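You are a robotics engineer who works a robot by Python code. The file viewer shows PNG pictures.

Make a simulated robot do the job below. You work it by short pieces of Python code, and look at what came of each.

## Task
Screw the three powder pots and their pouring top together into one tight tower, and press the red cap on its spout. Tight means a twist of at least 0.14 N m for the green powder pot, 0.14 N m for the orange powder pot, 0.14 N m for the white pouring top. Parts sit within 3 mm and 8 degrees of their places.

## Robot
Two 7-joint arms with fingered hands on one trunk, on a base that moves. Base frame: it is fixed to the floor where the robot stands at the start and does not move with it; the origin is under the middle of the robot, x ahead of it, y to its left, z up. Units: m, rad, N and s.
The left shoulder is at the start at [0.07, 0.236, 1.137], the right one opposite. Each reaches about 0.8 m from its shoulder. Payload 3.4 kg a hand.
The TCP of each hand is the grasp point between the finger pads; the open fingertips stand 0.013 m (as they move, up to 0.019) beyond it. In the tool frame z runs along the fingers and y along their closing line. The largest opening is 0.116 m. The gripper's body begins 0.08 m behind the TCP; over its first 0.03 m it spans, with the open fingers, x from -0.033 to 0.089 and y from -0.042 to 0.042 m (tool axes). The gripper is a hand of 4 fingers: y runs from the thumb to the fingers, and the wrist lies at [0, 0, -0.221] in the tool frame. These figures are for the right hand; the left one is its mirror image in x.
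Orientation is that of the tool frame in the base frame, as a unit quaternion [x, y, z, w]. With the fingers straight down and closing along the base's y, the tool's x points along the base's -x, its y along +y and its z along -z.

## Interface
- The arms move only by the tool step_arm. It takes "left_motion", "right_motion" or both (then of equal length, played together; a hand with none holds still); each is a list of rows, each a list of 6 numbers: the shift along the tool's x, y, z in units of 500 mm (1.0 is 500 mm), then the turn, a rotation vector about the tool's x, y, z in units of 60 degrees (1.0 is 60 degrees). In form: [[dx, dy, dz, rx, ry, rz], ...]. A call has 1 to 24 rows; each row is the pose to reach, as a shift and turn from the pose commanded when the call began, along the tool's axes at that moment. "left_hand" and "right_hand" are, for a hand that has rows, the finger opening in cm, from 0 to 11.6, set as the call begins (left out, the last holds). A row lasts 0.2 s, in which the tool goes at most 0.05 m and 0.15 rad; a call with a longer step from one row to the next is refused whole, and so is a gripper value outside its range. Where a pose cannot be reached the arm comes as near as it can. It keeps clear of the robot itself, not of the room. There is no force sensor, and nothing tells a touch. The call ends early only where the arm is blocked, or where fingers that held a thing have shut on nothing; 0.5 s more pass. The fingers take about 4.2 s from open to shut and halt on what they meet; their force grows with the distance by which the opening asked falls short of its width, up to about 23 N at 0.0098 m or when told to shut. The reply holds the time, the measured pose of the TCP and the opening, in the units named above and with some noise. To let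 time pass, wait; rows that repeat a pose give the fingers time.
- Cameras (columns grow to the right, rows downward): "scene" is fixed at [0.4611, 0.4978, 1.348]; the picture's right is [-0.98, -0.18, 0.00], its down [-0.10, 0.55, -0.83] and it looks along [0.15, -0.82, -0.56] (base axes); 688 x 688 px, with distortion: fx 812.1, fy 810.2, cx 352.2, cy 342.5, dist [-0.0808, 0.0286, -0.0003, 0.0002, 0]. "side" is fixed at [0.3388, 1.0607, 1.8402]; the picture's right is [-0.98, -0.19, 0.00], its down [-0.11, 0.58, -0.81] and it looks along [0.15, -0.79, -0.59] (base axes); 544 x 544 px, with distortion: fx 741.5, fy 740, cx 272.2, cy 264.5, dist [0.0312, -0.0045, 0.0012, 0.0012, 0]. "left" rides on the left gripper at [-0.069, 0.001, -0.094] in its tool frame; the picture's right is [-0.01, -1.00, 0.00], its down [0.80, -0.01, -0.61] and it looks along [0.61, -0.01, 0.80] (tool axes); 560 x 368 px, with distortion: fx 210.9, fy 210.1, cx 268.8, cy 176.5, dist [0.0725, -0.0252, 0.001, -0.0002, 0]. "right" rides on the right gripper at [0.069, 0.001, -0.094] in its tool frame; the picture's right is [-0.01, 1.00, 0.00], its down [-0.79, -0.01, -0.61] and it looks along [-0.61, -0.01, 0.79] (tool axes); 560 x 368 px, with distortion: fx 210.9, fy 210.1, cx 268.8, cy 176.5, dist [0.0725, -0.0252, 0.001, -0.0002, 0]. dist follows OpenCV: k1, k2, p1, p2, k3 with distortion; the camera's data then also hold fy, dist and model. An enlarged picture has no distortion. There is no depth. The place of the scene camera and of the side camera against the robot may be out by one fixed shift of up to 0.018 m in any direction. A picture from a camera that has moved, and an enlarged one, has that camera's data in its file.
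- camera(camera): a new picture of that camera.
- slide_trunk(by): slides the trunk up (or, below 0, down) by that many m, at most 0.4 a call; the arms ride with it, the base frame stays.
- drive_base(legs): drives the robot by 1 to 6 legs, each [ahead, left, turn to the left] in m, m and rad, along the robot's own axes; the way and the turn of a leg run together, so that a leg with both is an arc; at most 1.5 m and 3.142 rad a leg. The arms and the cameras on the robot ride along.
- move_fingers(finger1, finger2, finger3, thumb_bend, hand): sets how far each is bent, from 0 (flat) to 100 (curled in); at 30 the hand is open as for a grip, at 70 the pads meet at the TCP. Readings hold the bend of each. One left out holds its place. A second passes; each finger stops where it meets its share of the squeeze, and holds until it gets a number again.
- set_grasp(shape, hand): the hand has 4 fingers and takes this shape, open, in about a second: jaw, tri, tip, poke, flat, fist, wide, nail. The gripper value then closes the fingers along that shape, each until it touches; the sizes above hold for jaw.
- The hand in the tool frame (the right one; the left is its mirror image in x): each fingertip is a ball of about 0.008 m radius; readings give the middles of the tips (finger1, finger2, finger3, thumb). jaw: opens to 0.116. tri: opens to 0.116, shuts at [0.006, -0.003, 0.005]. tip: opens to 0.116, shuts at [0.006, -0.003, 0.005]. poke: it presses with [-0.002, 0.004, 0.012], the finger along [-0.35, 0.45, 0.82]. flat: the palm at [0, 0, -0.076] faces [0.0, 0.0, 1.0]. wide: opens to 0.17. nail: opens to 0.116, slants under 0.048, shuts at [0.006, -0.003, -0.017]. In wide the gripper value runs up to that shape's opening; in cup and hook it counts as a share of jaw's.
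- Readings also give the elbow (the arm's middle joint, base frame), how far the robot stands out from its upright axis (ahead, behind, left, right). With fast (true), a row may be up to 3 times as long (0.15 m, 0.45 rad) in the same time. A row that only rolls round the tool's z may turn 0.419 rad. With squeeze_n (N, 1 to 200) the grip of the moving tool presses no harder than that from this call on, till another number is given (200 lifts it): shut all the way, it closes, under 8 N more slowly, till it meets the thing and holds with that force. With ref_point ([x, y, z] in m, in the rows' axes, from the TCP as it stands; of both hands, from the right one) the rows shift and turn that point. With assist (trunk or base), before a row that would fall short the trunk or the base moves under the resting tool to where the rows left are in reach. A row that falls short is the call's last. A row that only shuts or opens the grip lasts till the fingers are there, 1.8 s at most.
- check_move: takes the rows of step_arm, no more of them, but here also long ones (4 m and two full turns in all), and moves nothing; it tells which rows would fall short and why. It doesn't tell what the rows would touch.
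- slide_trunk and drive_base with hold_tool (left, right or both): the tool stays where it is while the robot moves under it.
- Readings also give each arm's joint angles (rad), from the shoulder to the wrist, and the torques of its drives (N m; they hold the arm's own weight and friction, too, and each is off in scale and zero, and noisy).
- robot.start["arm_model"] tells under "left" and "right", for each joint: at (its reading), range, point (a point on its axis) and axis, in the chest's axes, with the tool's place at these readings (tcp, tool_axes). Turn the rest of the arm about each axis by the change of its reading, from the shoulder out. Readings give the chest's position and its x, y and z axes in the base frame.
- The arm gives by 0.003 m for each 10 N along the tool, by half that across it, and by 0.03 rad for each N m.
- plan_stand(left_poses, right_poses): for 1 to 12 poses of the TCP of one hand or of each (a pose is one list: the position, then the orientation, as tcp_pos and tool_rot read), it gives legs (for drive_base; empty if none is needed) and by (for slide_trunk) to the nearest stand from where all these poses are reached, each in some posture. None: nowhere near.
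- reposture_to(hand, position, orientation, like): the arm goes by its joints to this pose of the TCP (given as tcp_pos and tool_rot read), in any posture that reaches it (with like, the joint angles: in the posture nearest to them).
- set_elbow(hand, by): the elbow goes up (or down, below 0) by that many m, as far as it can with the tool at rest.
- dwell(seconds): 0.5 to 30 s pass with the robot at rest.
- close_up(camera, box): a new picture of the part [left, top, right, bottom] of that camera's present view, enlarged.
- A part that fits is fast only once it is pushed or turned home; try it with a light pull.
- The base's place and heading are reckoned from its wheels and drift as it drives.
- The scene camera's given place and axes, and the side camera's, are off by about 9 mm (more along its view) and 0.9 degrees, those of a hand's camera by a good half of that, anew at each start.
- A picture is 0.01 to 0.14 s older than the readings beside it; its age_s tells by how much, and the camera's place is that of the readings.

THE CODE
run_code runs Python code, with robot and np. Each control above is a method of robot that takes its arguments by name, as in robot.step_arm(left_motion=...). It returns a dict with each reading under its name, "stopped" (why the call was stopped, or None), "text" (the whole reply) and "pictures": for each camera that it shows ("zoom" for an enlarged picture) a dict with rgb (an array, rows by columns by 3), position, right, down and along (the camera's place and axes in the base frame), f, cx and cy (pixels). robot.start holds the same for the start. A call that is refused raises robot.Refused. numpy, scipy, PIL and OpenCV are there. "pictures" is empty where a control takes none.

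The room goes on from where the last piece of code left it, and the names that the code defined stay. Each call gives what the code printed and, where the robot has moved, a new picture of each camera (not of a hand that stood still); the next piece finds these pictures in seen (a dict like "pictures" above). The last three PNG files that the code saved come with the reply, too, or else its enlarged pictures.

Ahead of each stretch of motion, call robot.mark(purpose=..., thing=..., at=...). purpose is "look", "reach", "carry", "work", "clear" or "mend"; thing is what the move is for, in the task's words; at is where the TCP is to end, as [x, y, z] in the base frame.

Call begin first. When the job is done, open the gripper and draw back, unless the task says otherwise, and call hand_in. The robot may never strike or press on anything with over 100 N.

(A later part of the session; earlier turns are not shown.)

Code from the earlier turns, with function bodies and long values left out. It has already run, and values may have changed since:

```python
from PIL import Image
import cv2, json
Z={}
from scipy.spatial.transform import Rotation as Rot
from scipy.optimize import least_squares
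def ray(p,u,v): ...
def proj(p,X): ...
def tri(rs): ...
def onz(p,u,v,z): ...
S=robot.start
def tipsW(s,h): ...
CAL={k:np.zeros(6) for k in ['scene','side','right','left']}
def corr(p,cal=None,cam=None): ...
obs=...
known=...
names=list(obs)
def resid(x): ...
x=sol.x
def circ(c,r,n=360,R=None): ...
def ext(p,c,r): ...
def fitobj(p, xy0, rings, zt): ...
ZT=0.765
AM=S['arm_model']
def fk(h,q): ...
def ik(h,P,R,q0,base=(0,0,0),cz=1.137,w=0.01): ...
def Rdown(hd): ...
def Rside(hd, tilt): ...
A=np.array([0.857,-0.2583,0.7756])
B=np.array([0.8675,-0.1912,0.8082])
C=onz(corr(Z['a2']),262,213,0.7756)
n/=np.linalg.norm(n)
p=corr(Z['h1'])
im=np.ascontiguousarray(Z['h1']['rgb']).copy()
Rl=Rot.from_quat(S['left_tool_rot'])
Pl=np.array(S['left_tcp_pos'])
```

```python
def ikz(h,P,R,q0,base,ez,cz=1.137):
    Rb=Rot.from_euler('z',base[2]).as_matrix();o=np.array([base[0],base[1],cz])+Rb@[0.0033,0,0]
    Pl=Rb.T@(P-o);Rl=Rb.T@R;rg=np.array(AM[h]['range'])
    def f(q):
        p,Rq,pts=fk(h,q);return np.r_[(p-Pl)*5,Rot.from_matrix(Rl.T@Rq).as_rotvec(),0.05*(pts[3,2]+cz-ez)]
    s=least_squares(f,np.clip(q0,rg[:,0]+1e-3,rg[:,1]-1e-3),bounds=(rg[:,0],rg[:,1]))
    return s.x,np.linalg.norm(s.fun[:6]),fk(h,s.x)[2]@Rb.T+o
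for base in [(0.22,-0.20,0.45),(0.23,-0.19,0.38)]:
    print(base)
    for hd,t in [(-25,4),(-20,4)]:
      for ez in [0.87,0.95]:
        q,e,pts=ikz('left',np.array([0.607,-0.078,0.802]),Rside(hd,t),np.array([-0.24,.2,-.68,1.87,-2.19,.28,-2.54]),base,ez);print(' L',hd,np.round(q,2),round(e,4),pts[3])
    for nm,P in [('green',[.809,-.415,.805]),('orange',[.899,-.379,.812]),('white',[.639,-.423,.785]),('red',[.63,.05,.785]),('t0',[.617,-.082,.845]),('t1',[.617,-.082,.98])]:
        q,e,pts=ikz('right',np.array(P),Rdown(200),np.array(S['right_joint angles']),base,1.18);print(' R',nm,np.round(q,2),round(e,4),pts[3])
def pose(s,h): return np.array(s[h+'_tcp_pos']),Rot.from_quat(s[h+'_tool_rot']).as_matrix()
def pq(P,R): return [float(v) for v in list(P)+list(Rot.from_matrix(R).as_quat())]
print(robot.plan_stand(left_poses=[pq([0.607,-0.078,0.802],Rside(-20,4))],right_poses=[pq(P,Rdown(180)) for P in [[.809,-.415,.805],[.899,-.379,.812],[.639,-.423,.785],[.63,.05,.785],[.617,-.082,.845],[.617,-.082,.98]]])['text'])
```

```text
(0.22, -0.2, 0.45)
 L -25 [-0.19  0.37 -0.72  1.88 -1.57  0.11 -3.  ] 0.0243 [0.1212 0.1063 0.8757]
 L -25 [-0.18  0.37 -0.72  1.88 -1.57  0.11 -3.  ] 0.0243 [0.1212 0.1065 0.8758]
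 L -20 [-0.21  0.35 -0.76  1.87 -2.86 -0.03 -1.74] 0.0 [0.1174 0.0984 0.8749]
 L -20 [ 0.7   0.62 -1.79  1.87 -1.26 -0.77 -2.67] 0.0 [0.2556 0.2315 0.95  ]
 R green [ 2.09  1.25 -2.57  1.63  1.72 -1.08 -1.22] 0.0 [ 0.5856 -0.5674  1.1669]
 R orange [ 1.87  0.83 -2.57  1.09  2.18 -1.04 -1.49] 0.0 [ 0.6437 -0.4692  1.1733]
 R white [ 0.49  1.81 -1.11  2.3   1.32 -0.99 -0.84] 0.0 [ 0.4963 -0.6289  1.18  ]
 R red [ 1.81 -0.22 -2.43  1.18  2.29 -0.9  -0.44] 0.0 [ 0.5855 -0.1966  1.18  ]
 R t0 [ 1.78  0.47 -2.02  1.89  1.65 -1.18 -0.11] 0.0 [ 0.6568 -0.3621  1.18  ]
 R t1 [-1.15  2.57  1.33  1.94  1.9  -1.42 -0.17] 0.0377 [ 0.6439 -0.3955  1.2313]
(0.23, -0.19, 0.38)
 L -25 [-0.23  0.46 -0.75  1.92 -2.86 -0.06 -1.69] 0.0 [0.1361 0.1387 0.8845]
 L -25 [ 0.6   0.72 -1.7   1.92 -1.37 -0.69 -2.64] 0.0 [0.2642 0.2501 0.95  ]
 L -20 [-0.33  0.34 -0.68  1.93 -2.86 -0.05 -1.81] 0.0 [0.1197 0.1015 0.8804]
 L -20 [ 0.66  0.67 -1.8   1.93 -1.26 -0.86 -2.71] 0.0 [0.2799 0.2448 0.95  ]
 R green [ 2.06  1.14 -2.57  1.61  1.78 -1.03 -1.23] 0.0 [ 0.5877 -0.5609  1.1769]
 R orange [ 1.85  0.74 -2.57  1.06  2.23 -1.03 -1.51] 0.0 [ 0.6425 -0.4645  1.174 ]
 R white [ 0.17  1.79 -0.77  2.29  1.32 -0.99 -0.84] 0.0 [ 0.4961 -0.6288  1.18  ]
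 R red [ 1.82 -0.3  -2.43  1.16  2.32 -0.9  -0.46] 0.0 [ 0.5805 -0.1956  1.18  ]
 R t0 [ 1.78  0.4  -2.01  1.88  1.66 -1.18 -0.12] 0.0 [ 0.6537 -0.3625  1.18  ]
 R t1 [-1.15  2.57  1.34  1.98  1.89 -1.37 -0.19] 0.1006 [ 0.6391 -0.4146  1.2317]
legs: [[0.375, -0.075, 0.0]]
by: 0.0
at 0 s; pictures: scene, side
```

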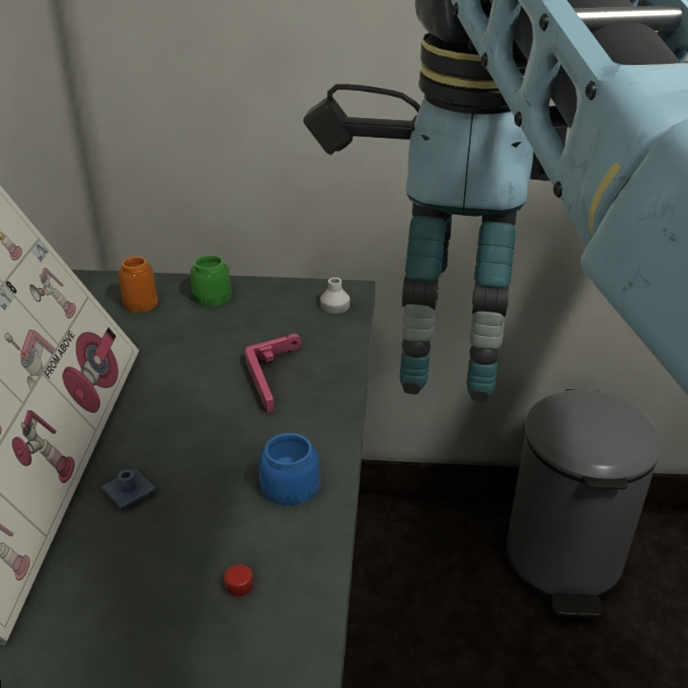

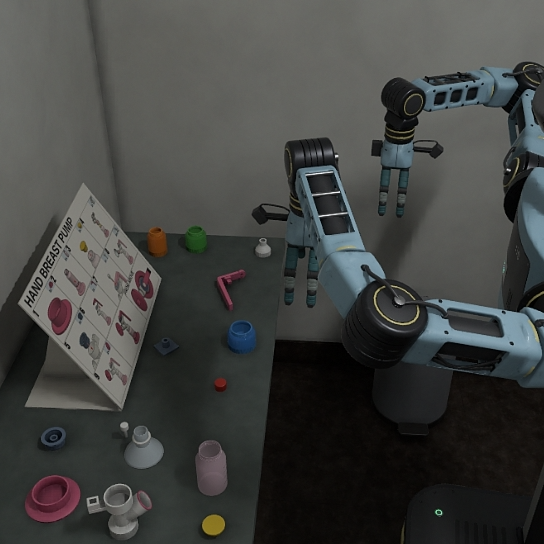

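```python
base=(0.26,-0.13,0.36)
qs=np.array(S['left_joint angles'])
Rb=Rot.from_euler('z',base[2]).as_matrix();o=np.array([base[0],base[1],1.137])
for seed in [[0.7,0.62,-1.79,1.87,1.88,0.77,0.47],[0.7,0.62,-1.79,1.87,-1.26,-0.77,-2.67]]:
    q,e,pts=ikz('left',np.array([0.607,-0.078,0.802]),Rside(-20,4),np.array(seed),base,0.95);print(' Lg',np.round(q,2),round(e,4),pts[3])
    q,e,pts=ikz('left',np.array([0.575,-0.05,0.885]),Rside(-20,14),np.array(seed),base,1.02);print(' L',np.round(q,2),round(e,4),pts[3])
    for s in np.linspace(0,1,6):
        p,R,pts=fk('left',qs+(q-qs)*s);print('    ',Rb@p+o,(Rb@R)[:,2],(Rb@R)[:,0])
for nm,P in [('green',[.809,-.415,.805]),('orange',[.899,-.379,.812]),('white',[.639,-.423,.785]),('red',[.63,.05,.785]),('t0',[.617,-.082,.845]),('t1',[.617,-.082,.98])]:
    q,e,pts=ikz('right',np.array(P),Rdown(200),np.array([1.5,.8,-1.8,1.6,1.6,-1.1,-1]),base,1.16);print(' R',nm,np.round(q,2),round(e,4),pts[3])
```

```text
Lg [ 0.81  0.46 -2.09  1.94  2.03  1.18  0.37] 0.0 [0.3728 0.2709 0.95  ]
 L [ 1.13  0.6  -2.18  2.43  2.44  1.3   0.14] 0.0 [0.3909 0.3168 1.02  ]
     [0.6684 0.0896 1.0805] [ 0.0026 -0.0005 -1.    ] [-0.9356 -0.3532 -0.0023]
     [ 0.5095 -0.0083  1.047 ] [-0.6756 -0.3563 -0.6455] [-0.66   -0.0981  0.7449]
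     [ 0.4278 -0.0464  1.1388] [-0.8607 -0.451   0.2362] [0.1768 0.1704 0.9694]
     [ 0.4998 -0.0421  1.2041] [-0.2255 -0.3663  0.9028] [0.8942 0.29   0.3411]
     [ 0.6123 -0.0361  1.1029] [ 0.6772 -0.2903  0.6761] [ 0.7348  0.2183 -0.6422]
     [ 0.5719 -0.0512  0.885 ] [ 0.9118 -0.3319 -0.2419] [-0.2273  0.0827 -0.9703]
 Lg [ 0.81  0.46 -2.09  1.94 -1.11 -1.18 -2.77] 0.0 [0.3728 0.2709 0.95  ]
 L [ 1.13  0.6  -2.18  2.43 -0.7  -1.31 -3.  ] 0.0 [0.391  0.3168 1.02  ]
     [0.6684 0.0896 1.0805] [ 0.0026 -0.0005 -1.    ] [-0.9356 -0.3532 -0.0023]
     [ 0.6739 -0.0286  0.9924] [ 0.067  -0.4477 -0.8917] [-0.9703  0.1788 -0.1627]
     [ 0.6465 -0.1247  0.9579] [ 0.1269 -0.8044 -0.5804] [-0.7812  0.2795 -0.5583]
     [ 0.6246 -0.1634  0.9543] [ 0.3385 -0.9136 -0.2252] [-0.5358  0.0096 -0.8443]
     [ 0.6123 -0.1339  0.9358] [ 0.6771 -0.7317 -0.0784] [-0.2763 -0.154  -0.9487]
     [ 0.5719 -0.0512  0.885 ] [ 0.9118 -0.3319 -0.2419] [-0.2273  0.0827 -0.9703]
 R green [ 2.14  1.38 -2.57  1.7   1.62 -1.13 -1.31] 0.0 [ 0.5668 -0.5495  1.1535]
 R orange [ 1.83  1.01 -2.34  1.23  1.91 -1.11 -1.47] 0.0 [ 0.6387 -0.4743  1.16  ]
 R white [ 1.16  1.93 -1.75  2.33  1.26 -1.07 -1.09] 0.0 [ 0.4415 -0.597   1.16  ]
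 R red [ 1.71  0.02 -2.13  1.54  1.75 -1.02 -0.13] 0.0 [ 0.6585 -0.2118  1.16  ]
 R t0 [ 1.71  0.6  -1.94  2.14  1.51 -1.26 -0.03] 0.0 [ 0.68   -0.3652  1.16  ]
 R t1 [ 1.65  0.66 -1.43  2.15  1.73 -1.69 -0.05] 0.0 [ 0.6778 -0.3778  1.16  ]
at 0 s; pictures: none, as the robot has not moved
```

```python
th=0.40;V=np.array([[np.sin(th),-(1-np.cos(th))],[1-np.cos(th),np.sin(th)]])/th
al=np.linalg.solve(V,[0.25,-0.15]);print(al)
robot.mark(purpose='reach',thing='blue powder pot',at=[0.607,-0.078,0.802])
st=robot.drive_base(legs=[[float(al[0]),float(al[1]),th]])
print(st['text'])
```

```text
[ 0.2167 -0.198 ]
t: 2.7
left_tcp_pos: [0.6525, 0.0764, 1.079]
left_tool_rot: [-0.19, 0.982, 0.0, -0.001]
left_gripper_width: 0.116
left_shape: jaw
left_bend: [30.0, 30.0, 30.0, 30.0]
left_fingertips: [[-0.0194, 0.0665, 0.0053], [0.0192, 0.0661, 0.0055], [0.0196, -0.0657, 0.0048], [-0.019, -0.066, 0.0054]]
left_joint angles: [1.822, 0.396, -1.384, 1.511, -1.347, 1.862, -0.401]
left_joint torques: [14.44, 0.07, 6.85, -1.32, -0.07, -0.21, -0.05]
left_elbow: [0.4242, 0.2619, 1.2075]
right_tcp_pos: [0.6787, -0.34, 1.02]
right_tool_rot: [-0.188, 0.982, 0.001, -0.001]
right_gripper_width: 0.116
right_shape: jaw
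right_bend: [30.0, 30.0, 30.0, 30.0]
right_fingertips: [[0.0191, 0.0662, 0.0053], [-0.0193, 0.0658, 0.0049], [-0.0195, -0.0657, 0.0051], [0.0189, -0.0656, 0.0052]]
right_joint angles: [0.3, 1.81, -0.005, 2.258, 1.939, -1.651, -0.904]
right_joint torques: [5.65, 5.94, 5.69, -1.18, -0.06, 0.03, -0.03]
right_elbow: [0.5049, -0.5883, 1.2041]
trunk travel left (down, up): [-0.643, 0.297]
robot x, y, heading: [0.2465, -0.1538, 0.378]
stands out: [0.56, 0.263, 0.383, 0.576]
chest position: [0.2456, -0.1514, 1.1365]
chest axes: [[0.9283, 0.3719, -0.0018], [-0.3719, 0.9283, 0.0008], [0.002, 0.0, 1.0]]
at 3 s; pictures: scene, right, left, side
```

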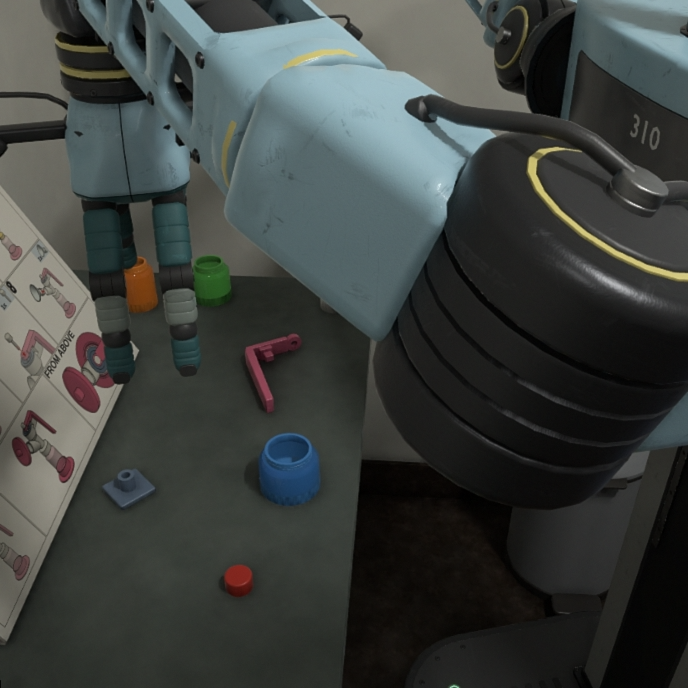

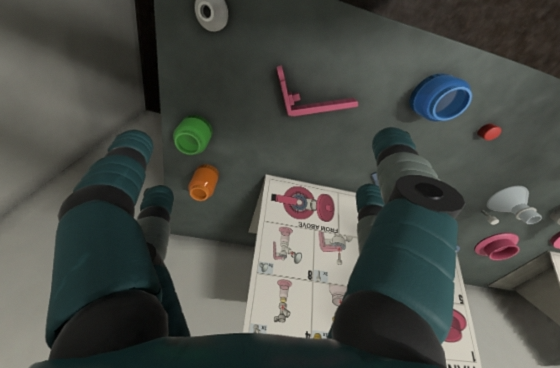

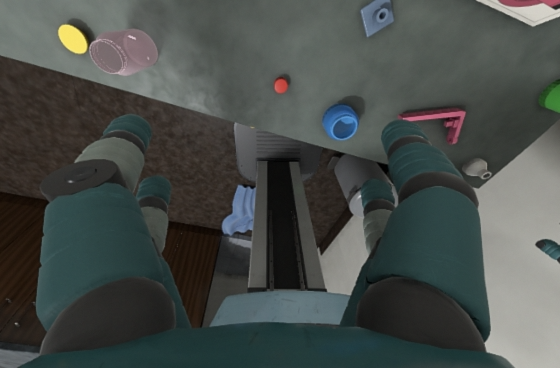

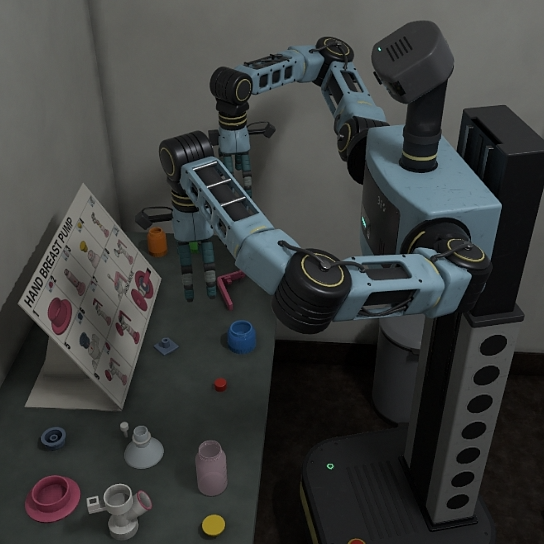

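```python
from scipy import ndimage as ndi
S1=st
for k,p in seen.items():
    Z['1'+k]=dict(p);Z['1'+k]['cam']=k;print(k,p['position'],p['along'])
PROF={'blue':[(0,.0302),(.012,.0302),(.0358,.0299),(.0479,.0229)],
      'green':[(0,.0267),(.012,.0267),(.0388,.0263),(.0534,.0194)],
      'orange':[(0,.0235),(.012,.0235),(.049,.0231),(.0633,.0159)],
      'white':[(0,.0196),(.012,.0196),(.0385,.0089)],
      'red':[(0,.0121),(.013,.0121),(.0145,.0108)]}
POS={'blue':np.array([.6168,-.0821,ZT]),'green':np.array([.8093,-.4152,ZT]),'orange':np.array([.8991,-.3791,ZT]),'white':np.array([.6388,-.4226,ZT]),'red':np.array([.6303,.0499,ZT])}
def full(cam):
    p=dict(robot.camera(camera=cam)['pictures'][cam]);p['cam']=cam;return p
def zoom(cam,X,rad,base=None):
    b=base if base is not None else full(cam)
    H,W=b['rgb'].shape[:2];c=corr(b)
    pts=np.array(X)+rad*np.array([[1,0,0],[-1,0,0],[0,1,0],[0,-1,0],[0,0,1],[0,0,-1],[.6,.6,.6],[-.6,-.6,-.6],[.6,-.6,.6],[-.6,.6,-.6],[.6,.6,-.6],[-.6,-.6,.6],[-.6,.6,.6],[.6,-.6,-.6]])
    uv=proj(c,pts);m=(uv.min(0)+uv.max(0))/2;s=(uv.max(0)-uv.min(0))
    k=min(1,max(s[0]/W,s[1]/H,1/6.));w,h=k*W,k*H
    l=np.clip(m[0]-w/2,0,W-w);t=np.clip(m[1]-h/2,0,H-h)
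    z=dict(robot.close_up(camera=cam,box=[int(round(l)),int(round(t)),int(round(l+w)),int(round(t+h))])['pictures']['zoom']);z['cam']=cam;return z
def cmask(rgb,n):
    f=cv2.GaussianBlur(rgb.astype(np.float32),(0,0),0.8);R,G,B=f[...,0]+1,f[...,1]+1,f[...,2]+1
    if n=='blue': return (B>1.6*R)&(B>1.25*G)&(B>20)
    if n=='green': return (G>1.45*R)&(G>1.5*B)&(G>15)
    if n=='orange': return (R>1.3*G)&(G>1.35*B)&(R>20)
    if n=='red': return (R>1.7*G)&(R>1.7*B)&(R>20)
    if n=='white': return (R>0.97*G)&(R>55)&(R<1.2*B)
def blob(z,n,X):
    m=ndi.binary_opening(cmask(z['rgb'],n),iterations=1);lab,k=ndi.label(m)
    u,v=proj(corr(z),X)[0];best=None
    for i in range(1,k+1):
        ys,xs=np.nonzero(lab==i)
        if len(ys)<300: continue
        d=np.hypot(xs.mean()-u,ys.mean()-v)
        if best is None or d<best[0]: best=(d,i)
    return ndi.binary_fill_holes(lab==best[1])
def montage(ims,name,cols=3,w=460):
    t=[cv2.resize(i,(w,int(w*i.shape[0]/i.shape[1])),interpolation=cv2.INTER_AREA) for i in ims];h=max(i.shape[0] for i in t)
    M=np.zeros((h*((len(t)+cols-1)//cols),w*cols,3),np.uint8)
    for j,i in enumerate(t): M[(j//cols)*h:(j//cols)*h+i.shape[0],(j%cols)*w:(j%cols+1)*w]=i
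    Image.fromarray(M).save(name)
def outl(z,m):
    im=np.ascontiguousarray(z['rgb']).copy();cs,_=cv2.findContours(m.astype(np.uint8),cv2.RETR_EXTERNAL,cv2.CHAIN_APPROX_NONE);cv2.drawContours(im,cs,-1,(255,255,0),1);return im
SIL=[]
for cam,ns in [('right',['blue','green','orange','red']),('left',['blue','red','white'])]:
    for n in ns:
        X=POS[n]+[0,0,PROF[n][-1][0]/2];z=zoom(cam,X,0.05 if n!='red' else 0.025,Z['1'+cam]);SIL.append(dict(z=z,n=n,m=blob(z,n,X),ep=1))
for k,n in [('r2','green'),('r2','orange'),('r3','white'),('blue','blue'),('og','green'),('og','orange'),('white','white'),('red','red'),('s2','blue'),('s2','red'),('s1','green'),('s1','orange'),('f2','white')]:
    X=POS[n]+[0,0,PROF[n][-1][0]/2];SIL.append(dict(z=Z[k],n=n,m=blob(Z[k],n,X),ep=0))
Z['g1']=zoom('scene',tipsW(S1,'left')[:2].mean(0),0.04,Z['1scene']);Z['g2']=zoom('side',tipsW(S1,'left')[:2].mean(0),0.04,Z['1side']);Z['g3']=zoom('side',tipsW(S1,'right')[:2].mean(0),0.04,Z['1side']);Z['g4']=zoom('left',tipsW(S1,'right')[0],0.04,Z['1left'])
montage([outl(s['z'],s['m']) for s in SIL[:10]],'m1.png');montage([outl(s['z'],s['m']) for s in SIL[10:]],'m2.png',4,380)
def drawtips(z,T):
    im=np.ascontiguousarray(z['rgb']).copy();c=corr(z)
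    for X in T:
        d=X-c['position'];d/=np.linalg.norm(d);a=np.cross(d,[0.1,0.2,1]);a/=np.linalg.norm(a)
        uv=proj(c,circ(X,0.008,40,np.stack([a,np.cross(d,a),d],1)));cv2.polylines(im,[np.round(uv*16).astype(np.int32)],True,(255,255,0),1,cv2.LINE_AA,4)
    return im
T=np.r_[tipsW(S1,'left'),tipsW(S1,'right')]
montage([drawtips(Z[k],T) for k in ['g1','g2','g3','g4']],'m3.png',2,600)
```

```text
scene [0.4611 0.4977 1.348 ] [ 0.1533 -0.817  -0.5559]
right [ 0.6163 -0.3649  1.1149] [ 0.5644  0.2209 -0.7954]
left [0.7159 0.1023 1.1731] [-0.5619 -0.2297 -0.7946]
side [0.3388 1.0607 1.8402] [ 0.151  -0.792  -0.5916]
at 3 s; pictures: m1.png, m2.png, m3.png
```

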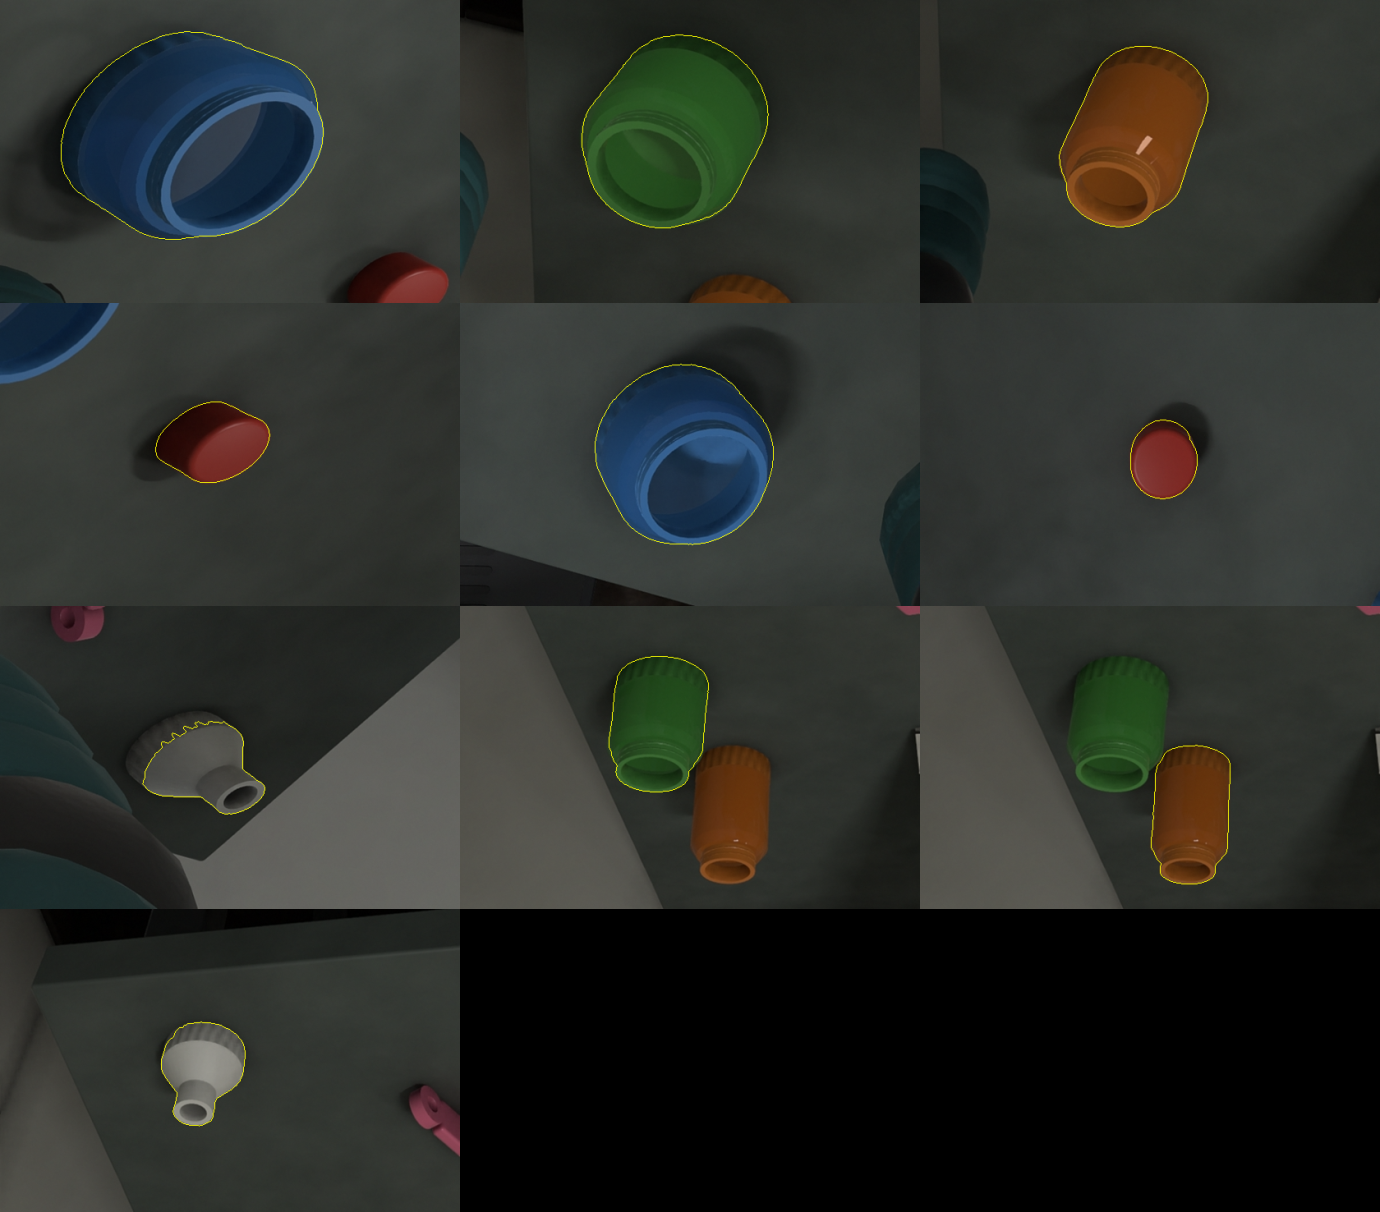

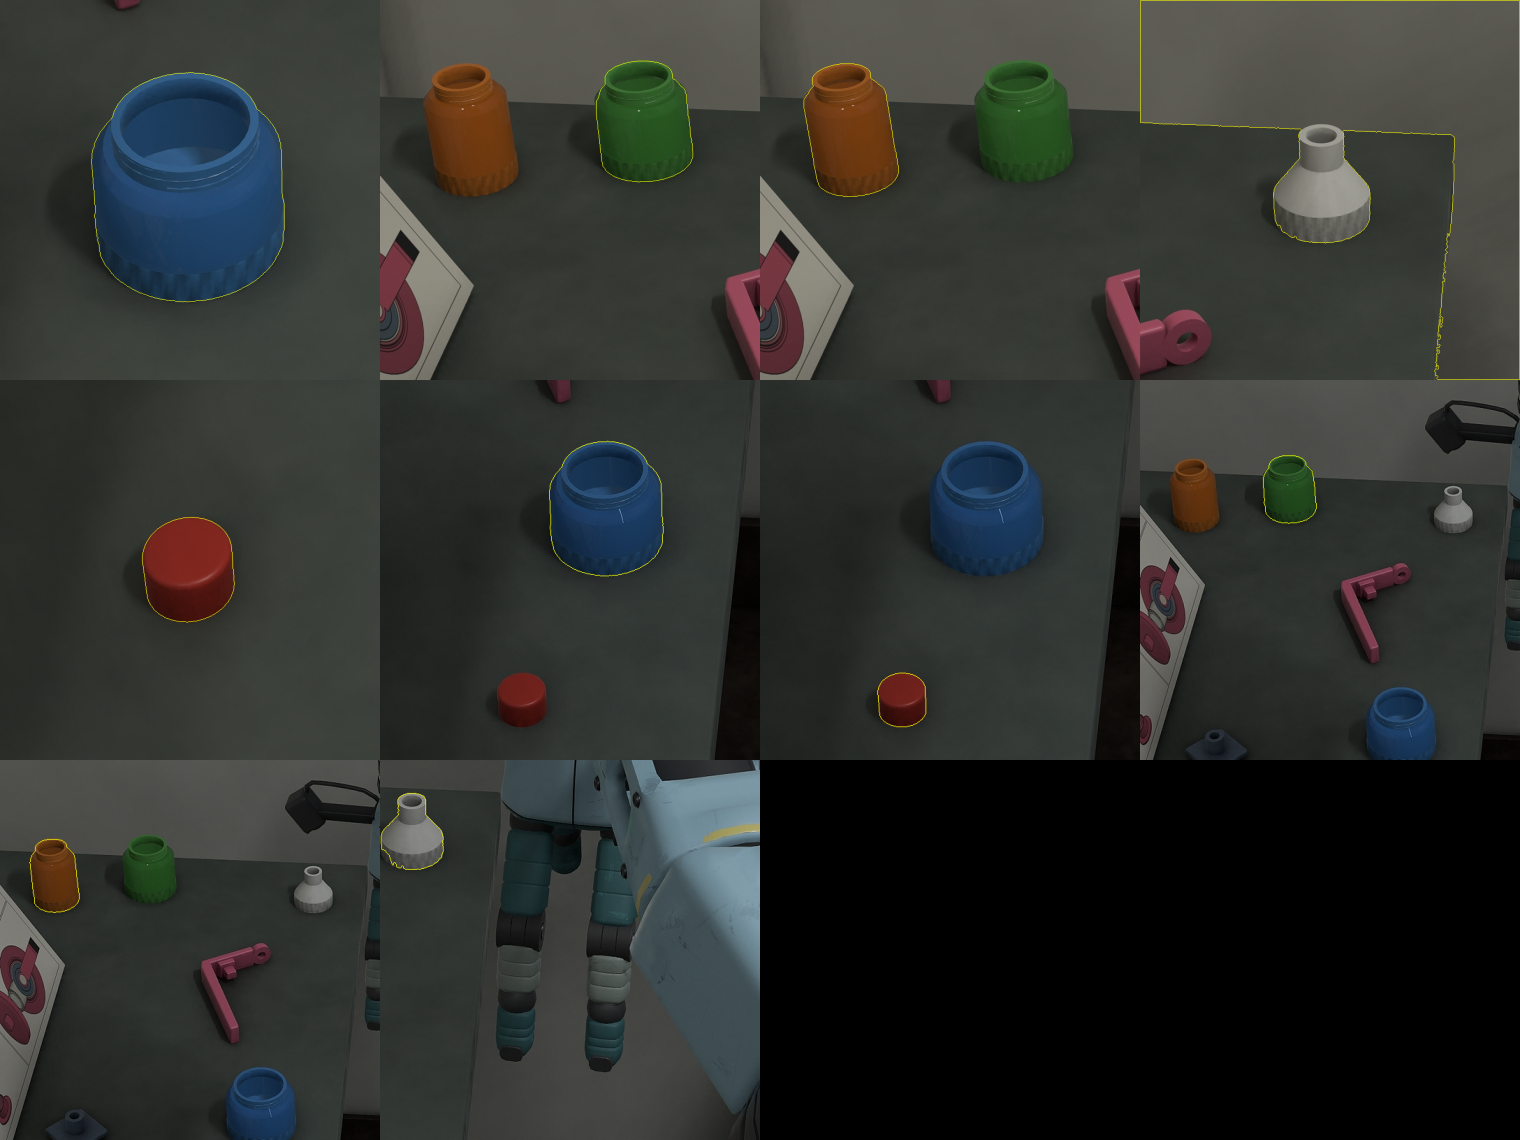

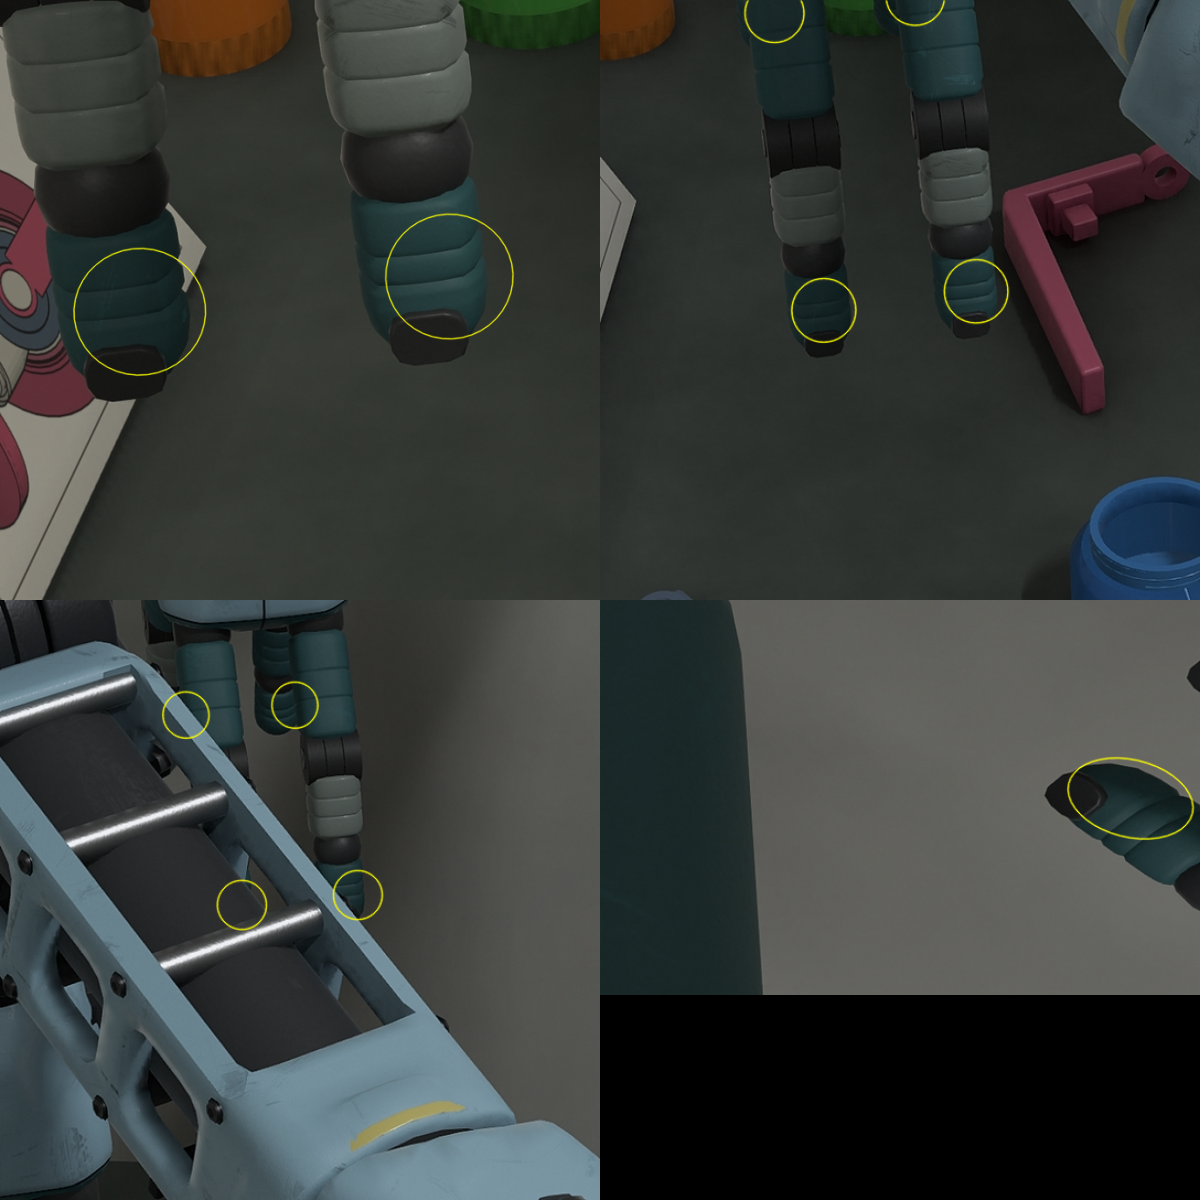

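```python
ANG=np.linspace(0,2*np.pi,16,endpoint=False);DIRS=np.stack([np.cos(ANG),np.sin(ANG)],1)
def supp(m):
    ys,xs=np.nonzero(m&~ndi.binary_erosion(m));return (np.stack([xs,ys],1)@DIRS.T).max(0)-0.3
SIL=[s for s in SIL if s['n']!='white']
for s in SIL:
    s['s']=supp(s['m']);s['shot']=s['z']['cam']+str(s['ep']);s['key']=s['n']
UC=circ([0,0,0],1,72)
def mpts(n,P,R=None,prof=None):
    Q=np.concatenate([UC*r_+[0,0,h] for h,r_ in (prof if prof is not None else PROF[n])])
    return (Q if R is None else Q@R.T)+P
t1l=tipsW(S1,'left');t1r=tipsW(S1,'right')
KN=[(Z[k],u,v,X,0,None) for k,u,v,X in known]+[(Z['g1'],142,376,t1l[0],1,None),(Z['g1'],486,335,t1l[1],1,None),(Z['g2'],198.6,290,t1l[0],1,None),(Z['g2'],332.7,273,t1l[1],1,None),(Z['g3'],251,101.5,t1r[3],1,None),(Z['g4'],487,189,t1r[0],1,'left1')]
PT={n:[(Z[k],u,v,0,Z[k]['cam']+'0') for k,u,v in obs[n]] for n in ['white','corner','pcorner','pcirc','bluedisc','funnel','pinkring','pin']}
PT0={n:X for n,X in zip(names,x[21:].reshape(-1,3))}
Z['lw']=zoom('left',POS['white']+[0,0,.0385/2],0.05,Z['1left'])
PT['white'].append((Z['lw'],240*560/460,(796-606)*560/460,1,'left1'))
PT['corner'].append((Z['lw'],202*560/460,(860-606)*560/460,1,'left1'))
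PT['white'].append((Z['1right'],206.3,12,1,'right1'))
def BA(verbose=True):
    global ZT
    shots=sorted({s['shot'] for s in SIL if s['z']['cam'] in('left','right')});keys=sorted({s['key'] for s in SIL});pn=list(PT);on=['blue','green','orange','red']
    def unpack(x):
        d={};i=0
        for nm,k in [('cal',24),('sh',3),('od',3),('zt',1),('shot',6*len(shots)),('xy',2*len(keys)),('sc',8),('pt',3*len(pn))]: d[nm]=x[i:i+k];i+=k
        return d
    def f(x):
        d=unpack(x);cal=dict(zip(['scene','side','right','left'],d['cal'].reshape(4,6)));sh=dict(zip(shots,d['shot'].reshape(-1,6)));xy=dict(zip(keys,d['xy'].reshape(-1,2)));sc=dict(zip(on,d['sc'].reshape(-1,2)))
        Ro=Rot.from_euler('z',d['od'][2]).as_matrix();to=np.r_[d['od'][:2],0];res=[];cache={}
        def cam(z,ep,shot):
            if id(z) in cache: return cache[id(z)]
            c=corr(z,{z['cam']:cal[z['cam']]+sh.get(shot,0)})
            if ep==0 and z['cam'] in('left','right'):
                c['position']=Ro@c['position']+to
                for a in('right','down','along'): c[a]=Ro@c[a]
            cache[id(z)]=c;return c
        for s in SIL:
            c=cam(s['z'],s['ep'],s['shot']);pr=np.array(PROF[s['n']])*(1+sc[s['n']])
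            uv=proj(c,mpts(s['n'],np.r_[xy[s['key']],d['zt']],prof=pr));res.append(((uv@DIRS.T).max(0)-s['s'])/2.0*s.get('w',1))
        for z,u,v,X,ep,shot in KN:
            if ep==0: X=Ro@X+to
            res.append((proj(cam(z,ep,shot),X)[0]-[u,v])/z['f']*((X-z['position'])@z['along'])/0.0012)
        for n,X in zip(pn,d['pt'].reshape(-1,3)):
            for z,u,v,ep,shot in PT[n]: res.append((proj(cam(z,ep,shot),X)[0]-[u,v])/1.2/(2 if n=='corner' else 1))
        for c in ['scene','side']:
            p=Z['0'+c];R=np.stack([p['right'],p['down'],p['along']],1)
            res+=[(cal[c][:3]-R.T@d['sh'])/[0.006,0.006,0.009],cal[c][3:]/0.01]
        for c in ['left','right']: res+=[cal[c][:3]/[0.0025,0.0025,0.004],cal[c][3:]/0.005]
        res+=[d['sh']/0.009,d['od']/[0.006,0.006,0.01],(d['shot'].reshape(-1,6)/[.0006,.0006,.0006,.002,.002,.002]).ravel(),d['sc']/0.03]
        return np.concatenate(res)
    x0=np.concatenate([CAL[c] for c in ['scene','side','right','left']]+[np.zeros(6),[ZT],np.zeros(6*len(shots))]+[POS[k][:2] for k in keys]+[np.zeros(8)]+[PT0[n] for n in pn])
    s=least_squares(f,x0,x_scale=0.01,loss='soft_l1',f_scale=2,max_nfev=25);d=unpack(s.x);sd=unpack(np.sqrt(np.diag(np.linalg.inv(s.jac.T@s.jac))))
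    CAL.update(dict(zip(['scene','side','right','left'],d['cal'].reshape(4,6))));ZT=float(d['zt'][0])
    for k,v,e in zip(keys,d['xy'].reshape(-1,2),sd['xy'].reshape(-1,2)): POS[k]=np.r_[v,ZT];print(k,v,e)
    for n,X in zip(pn,d['pt'].reshape(-1,3)): PT0[n]=X
    POS['white']=np.r_[PT0['white'][:2],ZT]
    print('cost',s.cost,len(s.fun),'zt',ZT,sd['zt'],'od',d['od'],'white',PT0['white'],'corner',PT0['corner']);print(d['cal'].reshape(4,6));print('sc',d['sc']);print(shots);print(d['shot'].reshape(-1,6))
    return d
d=BA()
ims=[]
for h in ['right','left']:
    for i,X in enumerate(tipsW(S1,h)):
        Z['tip%s%d'%(h,i)]=zoom(h,X,0.012,Z['1'+h]);ims.append(drawtips(Z['tip%s%d'%(h,i)],[X]))
montage(ims,'m3.png',4,380)
```

```text
blue [ 0.6153 -0.089 ] [0.0008 0.0018]
green [ 0.8066 -0.4246] [0.0014 0.0027]
orange [ 0.897  -0.3886] [0.0017 0.0026]
red [0.63   0.0434] [0.0009 0.0017]
cost 31.546235743191982 384 zt 0.7609894518197571 [0.0019] od [-0.0023  0.0003 -0.0068] white [ 0.6351 -0.4308  0.7997] corner [ 0.5917 -0.5056  0.7614]
[[ 0.009  -0.0056  0.0118 -0.0167  0.0131  0.0019]
 [ 0.0029 -0.0011 -0.0049 -0.0006  0.0045  0.0054]
 [ 0.0049 -0.004  -0.0019  0.0045 -0.0059  0.0005]
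 [-0.0002  0.0011  0.0011  0.0023  0.0056 -0.0049]]
sc [ 0.0111 -0.0118  0.0118 -0.008   0.0182 -0.0163  0.0445 -0.0083]
['left1', 'right0', 'right1']
[[-0.      0.0001  0.      0.0004  0.0008 -0.0007]
 [ 0.      0.0001 -0.0001 -0.0007 -0.0001 -0.0006]
 [ 0.0002 -0.0003  0.      0.0015 -0.0007  0.0006]]
at 3 s; pictures: m3.png
```

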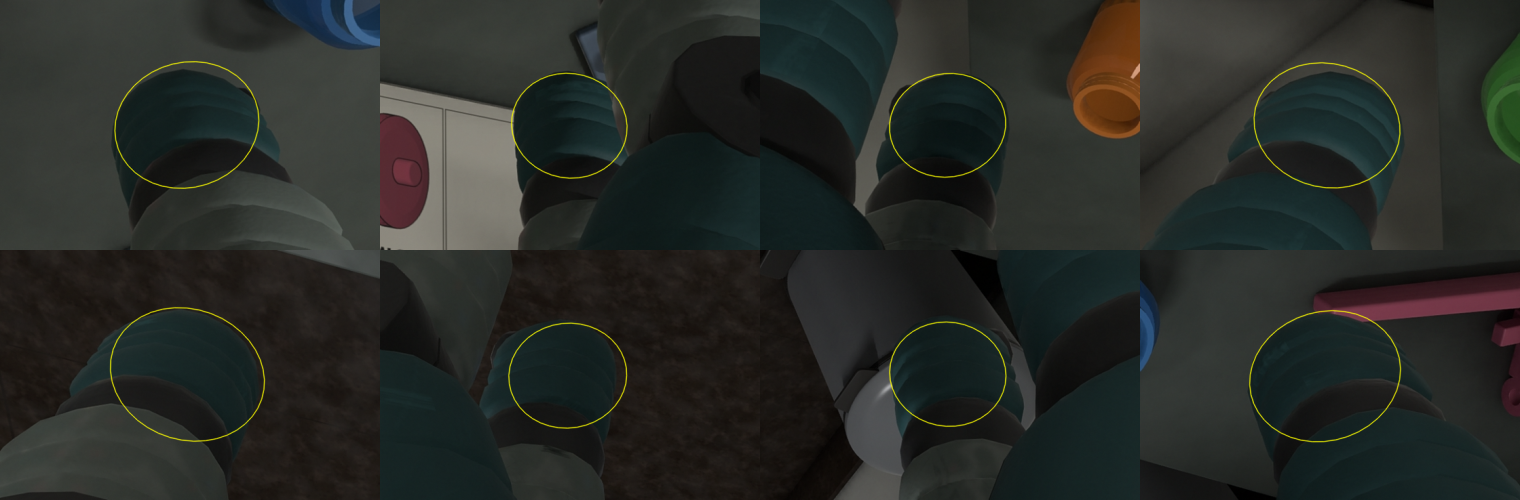

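```python
k=560/380
for h,L in [('right',[(186,132),(189,125),(186,126),(188,133)]),('left',[(183,125),(180,125),(191,120),(186,129)])]:
    for i,(u,v) in enumerate(L): KN.append((Z['tip%s%d'%(h,i)],u*k,v*k,tipsW(S1,h)[i],1,None))
d=BA()
base=tuple(S1['robot x, y, heading'])
Rb=Rot.from_euler('z',base[2]).as_matrix();o=np.array([base[0],base[1],1.137])
Ph=np.array([0.585,-0.078,0.872]);Rh=Rside(-20,10)
q,e,pts=ikz('left',Ph,Rh,np.array([0.7,0.62,-1.79,1.87,-1.26,-0.77,-2.67]),base,0.95);print(np.round(q,2),e,pts[3])
qs=np.array(S1['left_joint angles'])
for s in np.linspace(0,1,8):
    p,R,pts=fk('left',qs+(q-qs)*s);print('    ',Rb@p+o,(Rb@R)[:,2])
print(ikz('left',np.array([0.606,-0.086,0.798]),Rside(-20,3),q,base,0.92)[:2])
qL=q
```

```text
blue [ 0.6153 -0.0894] [0.0007 0.0007]
green [ 0.8063 -0.4247] [0.0011 0.0012]
orange [ 0.8968 -0.3888] [0.0013 0.0011]
red [0.63   0.0429] [0.0007 0.0008]
cost 32.57474386275596 400 zt 0.7609153363349771 [0.0012] od [-0.0021  0.     -0.0064] white [ 0.635  -0.4309  0.7996] corner [ 0.5917 -0.5056  0.7614]
[[ 0.0088 -0.0055  0.0129 -0.0166  0.0134  0.0016]
 [ 0.0022 -0.001  -0.0033 -0.0004  0.0049  0.0049]
 [ 0.0048 -0.0044 -0.0016  0.0045 -0.006   0.0005]
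 [-0.0001  0.0011  0.002   0.0026  0.0063 -0.0045]]
sc [ 0.0106 -0.0128  0.0113 -0.009   0.0172 -0.017   0.0427 -0.0091]
['left1', 'right0', 'right1']
[[ 0.      0.0001 -0.0001  0.0005  0.0009 -0.0007]
 [-0.      0.0001 -0.0001 -0.0007 -0.0002 -0.0005]
 [ 0.0002 -0.0002  0.      0.0014 -0.0008  0.0006]]
[ 0.97  0.61 -2.05  2.29 -0.82 -1.16 -3.  ] 4.269723341858868e-05 [0.3519 0.2889 0.9923]
     [0.6509 0.0731 1.0805] [ 0.0027 -0.0005 -1.    ]
     [ 0.6657 -0.005   1.0104] [ 0.0611 -0.3166 -0.9466]
     [ 0.6604 -0.0802  0.9665] [ 0.1029 -0.6113 -0.7847]
     [ 0.647  -0.138   0.9471] [ 0.1808 -0.8207 -0.5419]
     [ 0.6356 -0.1678  0.9412] [ 0.3317 -0.8989 -0.2865]
     [ 0.6277 -0.1653  0.933 ] [ 0.5488 -0.8293 -0.1052]
     [ 0.6146 -0.1331  0.9102] [ 0.7753 -0.6283 -0.0645]
     [ 0.5819 -0.0792  0.872 ] [ 0.9254 -0.3368 -0.1736]
(array([ 0.5013,  0.5724, -1.7255,  1.893 , -1.312 , -0.8722, -2.8123]), np.float64(1.0117700594490457e-10))
at 3 s; pictures: none, as the robot has not moved
```

```python
Ph=np.array([0.585,-0.075,0.865]);Rh=Rside(-27,14)
q,e,pts=ikz('left',Ph,Rh,qL,base,0.99);print(np.round(q,2),e,pts[3])
if abs(q[6])<2.92:
    robot.mark(purpose='reach',thing='blue powder pot',at=[0.606,-0.086,0.798])
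    st=robot.reposture_to(hand='left',position=pq(Ph,Rh)[:3],orientation=pq(Ph,Rh)[3:],like=[float(v) for v in q])
    print(st['text'])
```

```text
[ 1.06  0.69 -2.06  2.32 -0.74 -0.96 -3.  ] 2.6637485875123832e-05 [0.3458 0.3077 1.0155]
at 3 s; pictures: none, as the robot has not moved
```

```python
Ph=np.array([0.590,-0.080,0.862]);Rh=Rside(-22,8)
for ez in [1.0,1.03,1.06]:
    q,e,pts=ikz('left',Ph,Rh,qL,base,ez);print(np.round(q,2),e,pts[3])
    if abs(q[6])<2.85: break
if abs(q[6])<2.9:
    robot.mark(purpose='reach',thing='blue powder pot',at=[0.606,-0.086,0.798])
    st=robot.reposture_to(hand='left',position=pq(Ph,Rh)[:3],orientation=pq(Ph,Rh)[3:],like=[float(v) for v in q])
    print(st['text'])
```

```text
[ 1.03  0.58 -2.12  2.23 -0.89 -1.15 -2.89] 1.798868423135211e-09 [0.3635 0.2867 1.    ]
[ 1.21  0.46 -2.29  2.23 -0.82 -1.28 -2.77] 5.232985971425747e-10 [0.4016 0.274  1.03  ]
t: 6.3
left_tcp_pos: [0.5911, -0.0798, 0.8608]
left_tool_rot: [0.143, 0.743, -0.122, 0.642]
left_gripper_width: 0.116
left_shape: jaw
left_bend: [30.0, 30.0, 30.0, 30.0]
left_fingertips: [[-0.0194, 0.0665, 0.0053], [0.0192, 0.0661, 0.0055], [0.0196, -0.0657, 0.0048], [-0.019, -0.066, 0.0054]]
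left_joint angles: [1.19, 0.475, -2.255, 2.224, -0.822, -1.255, -2.789]
left_joint torques: [8.43, 0.02, 5.07, 3.76, -0.67, -0.49, -0.04]
left_elbow: [0.393, 0.277, 1.0242]
right_tcp_pos: [0.6792, -0.3404, 1.0196]
right_tool_rot: [-0.188, 0.982, 0.001, -0.001]
right_gripper_width: 0.116
right_shape: jaw
right_bend: [30.0, 30.0, 30.0, 30.0]
right_fingertips: [[0.0191, 0.0662, 0.0053], [-0.0193, 0.0658, 0.0049], [-0.0195, -0.0657, 0.0051], [0.0189, -0.0656, 0.0052]]
right_joint angles: [0.295, 1.806, -0.002, 2.257, 1.937, -1.653, -0.904]
right_joint torques: [6.45, 6.04, 5.73, -0.96, 0.03, 0.01, -0.01]
right_elbow: [0.5018, -0.5899, 1.2066]
trunk travel left (down, up): [-0.643, 0.297]
robot x, y, heading: [0.2465, -0.1539, 0.378]
stands out: [0.412, 0.263, 0.412, 0.576]
chest position: [0.2455, -0.1518, 1.1366]
chest axes: [[0.9283, 0.3719, -0.0017], [-0.3719, 0.9283, 0.001], [0.002, -0.0003, 1.0]]
at 6 s; pictures: scene, left, side
```

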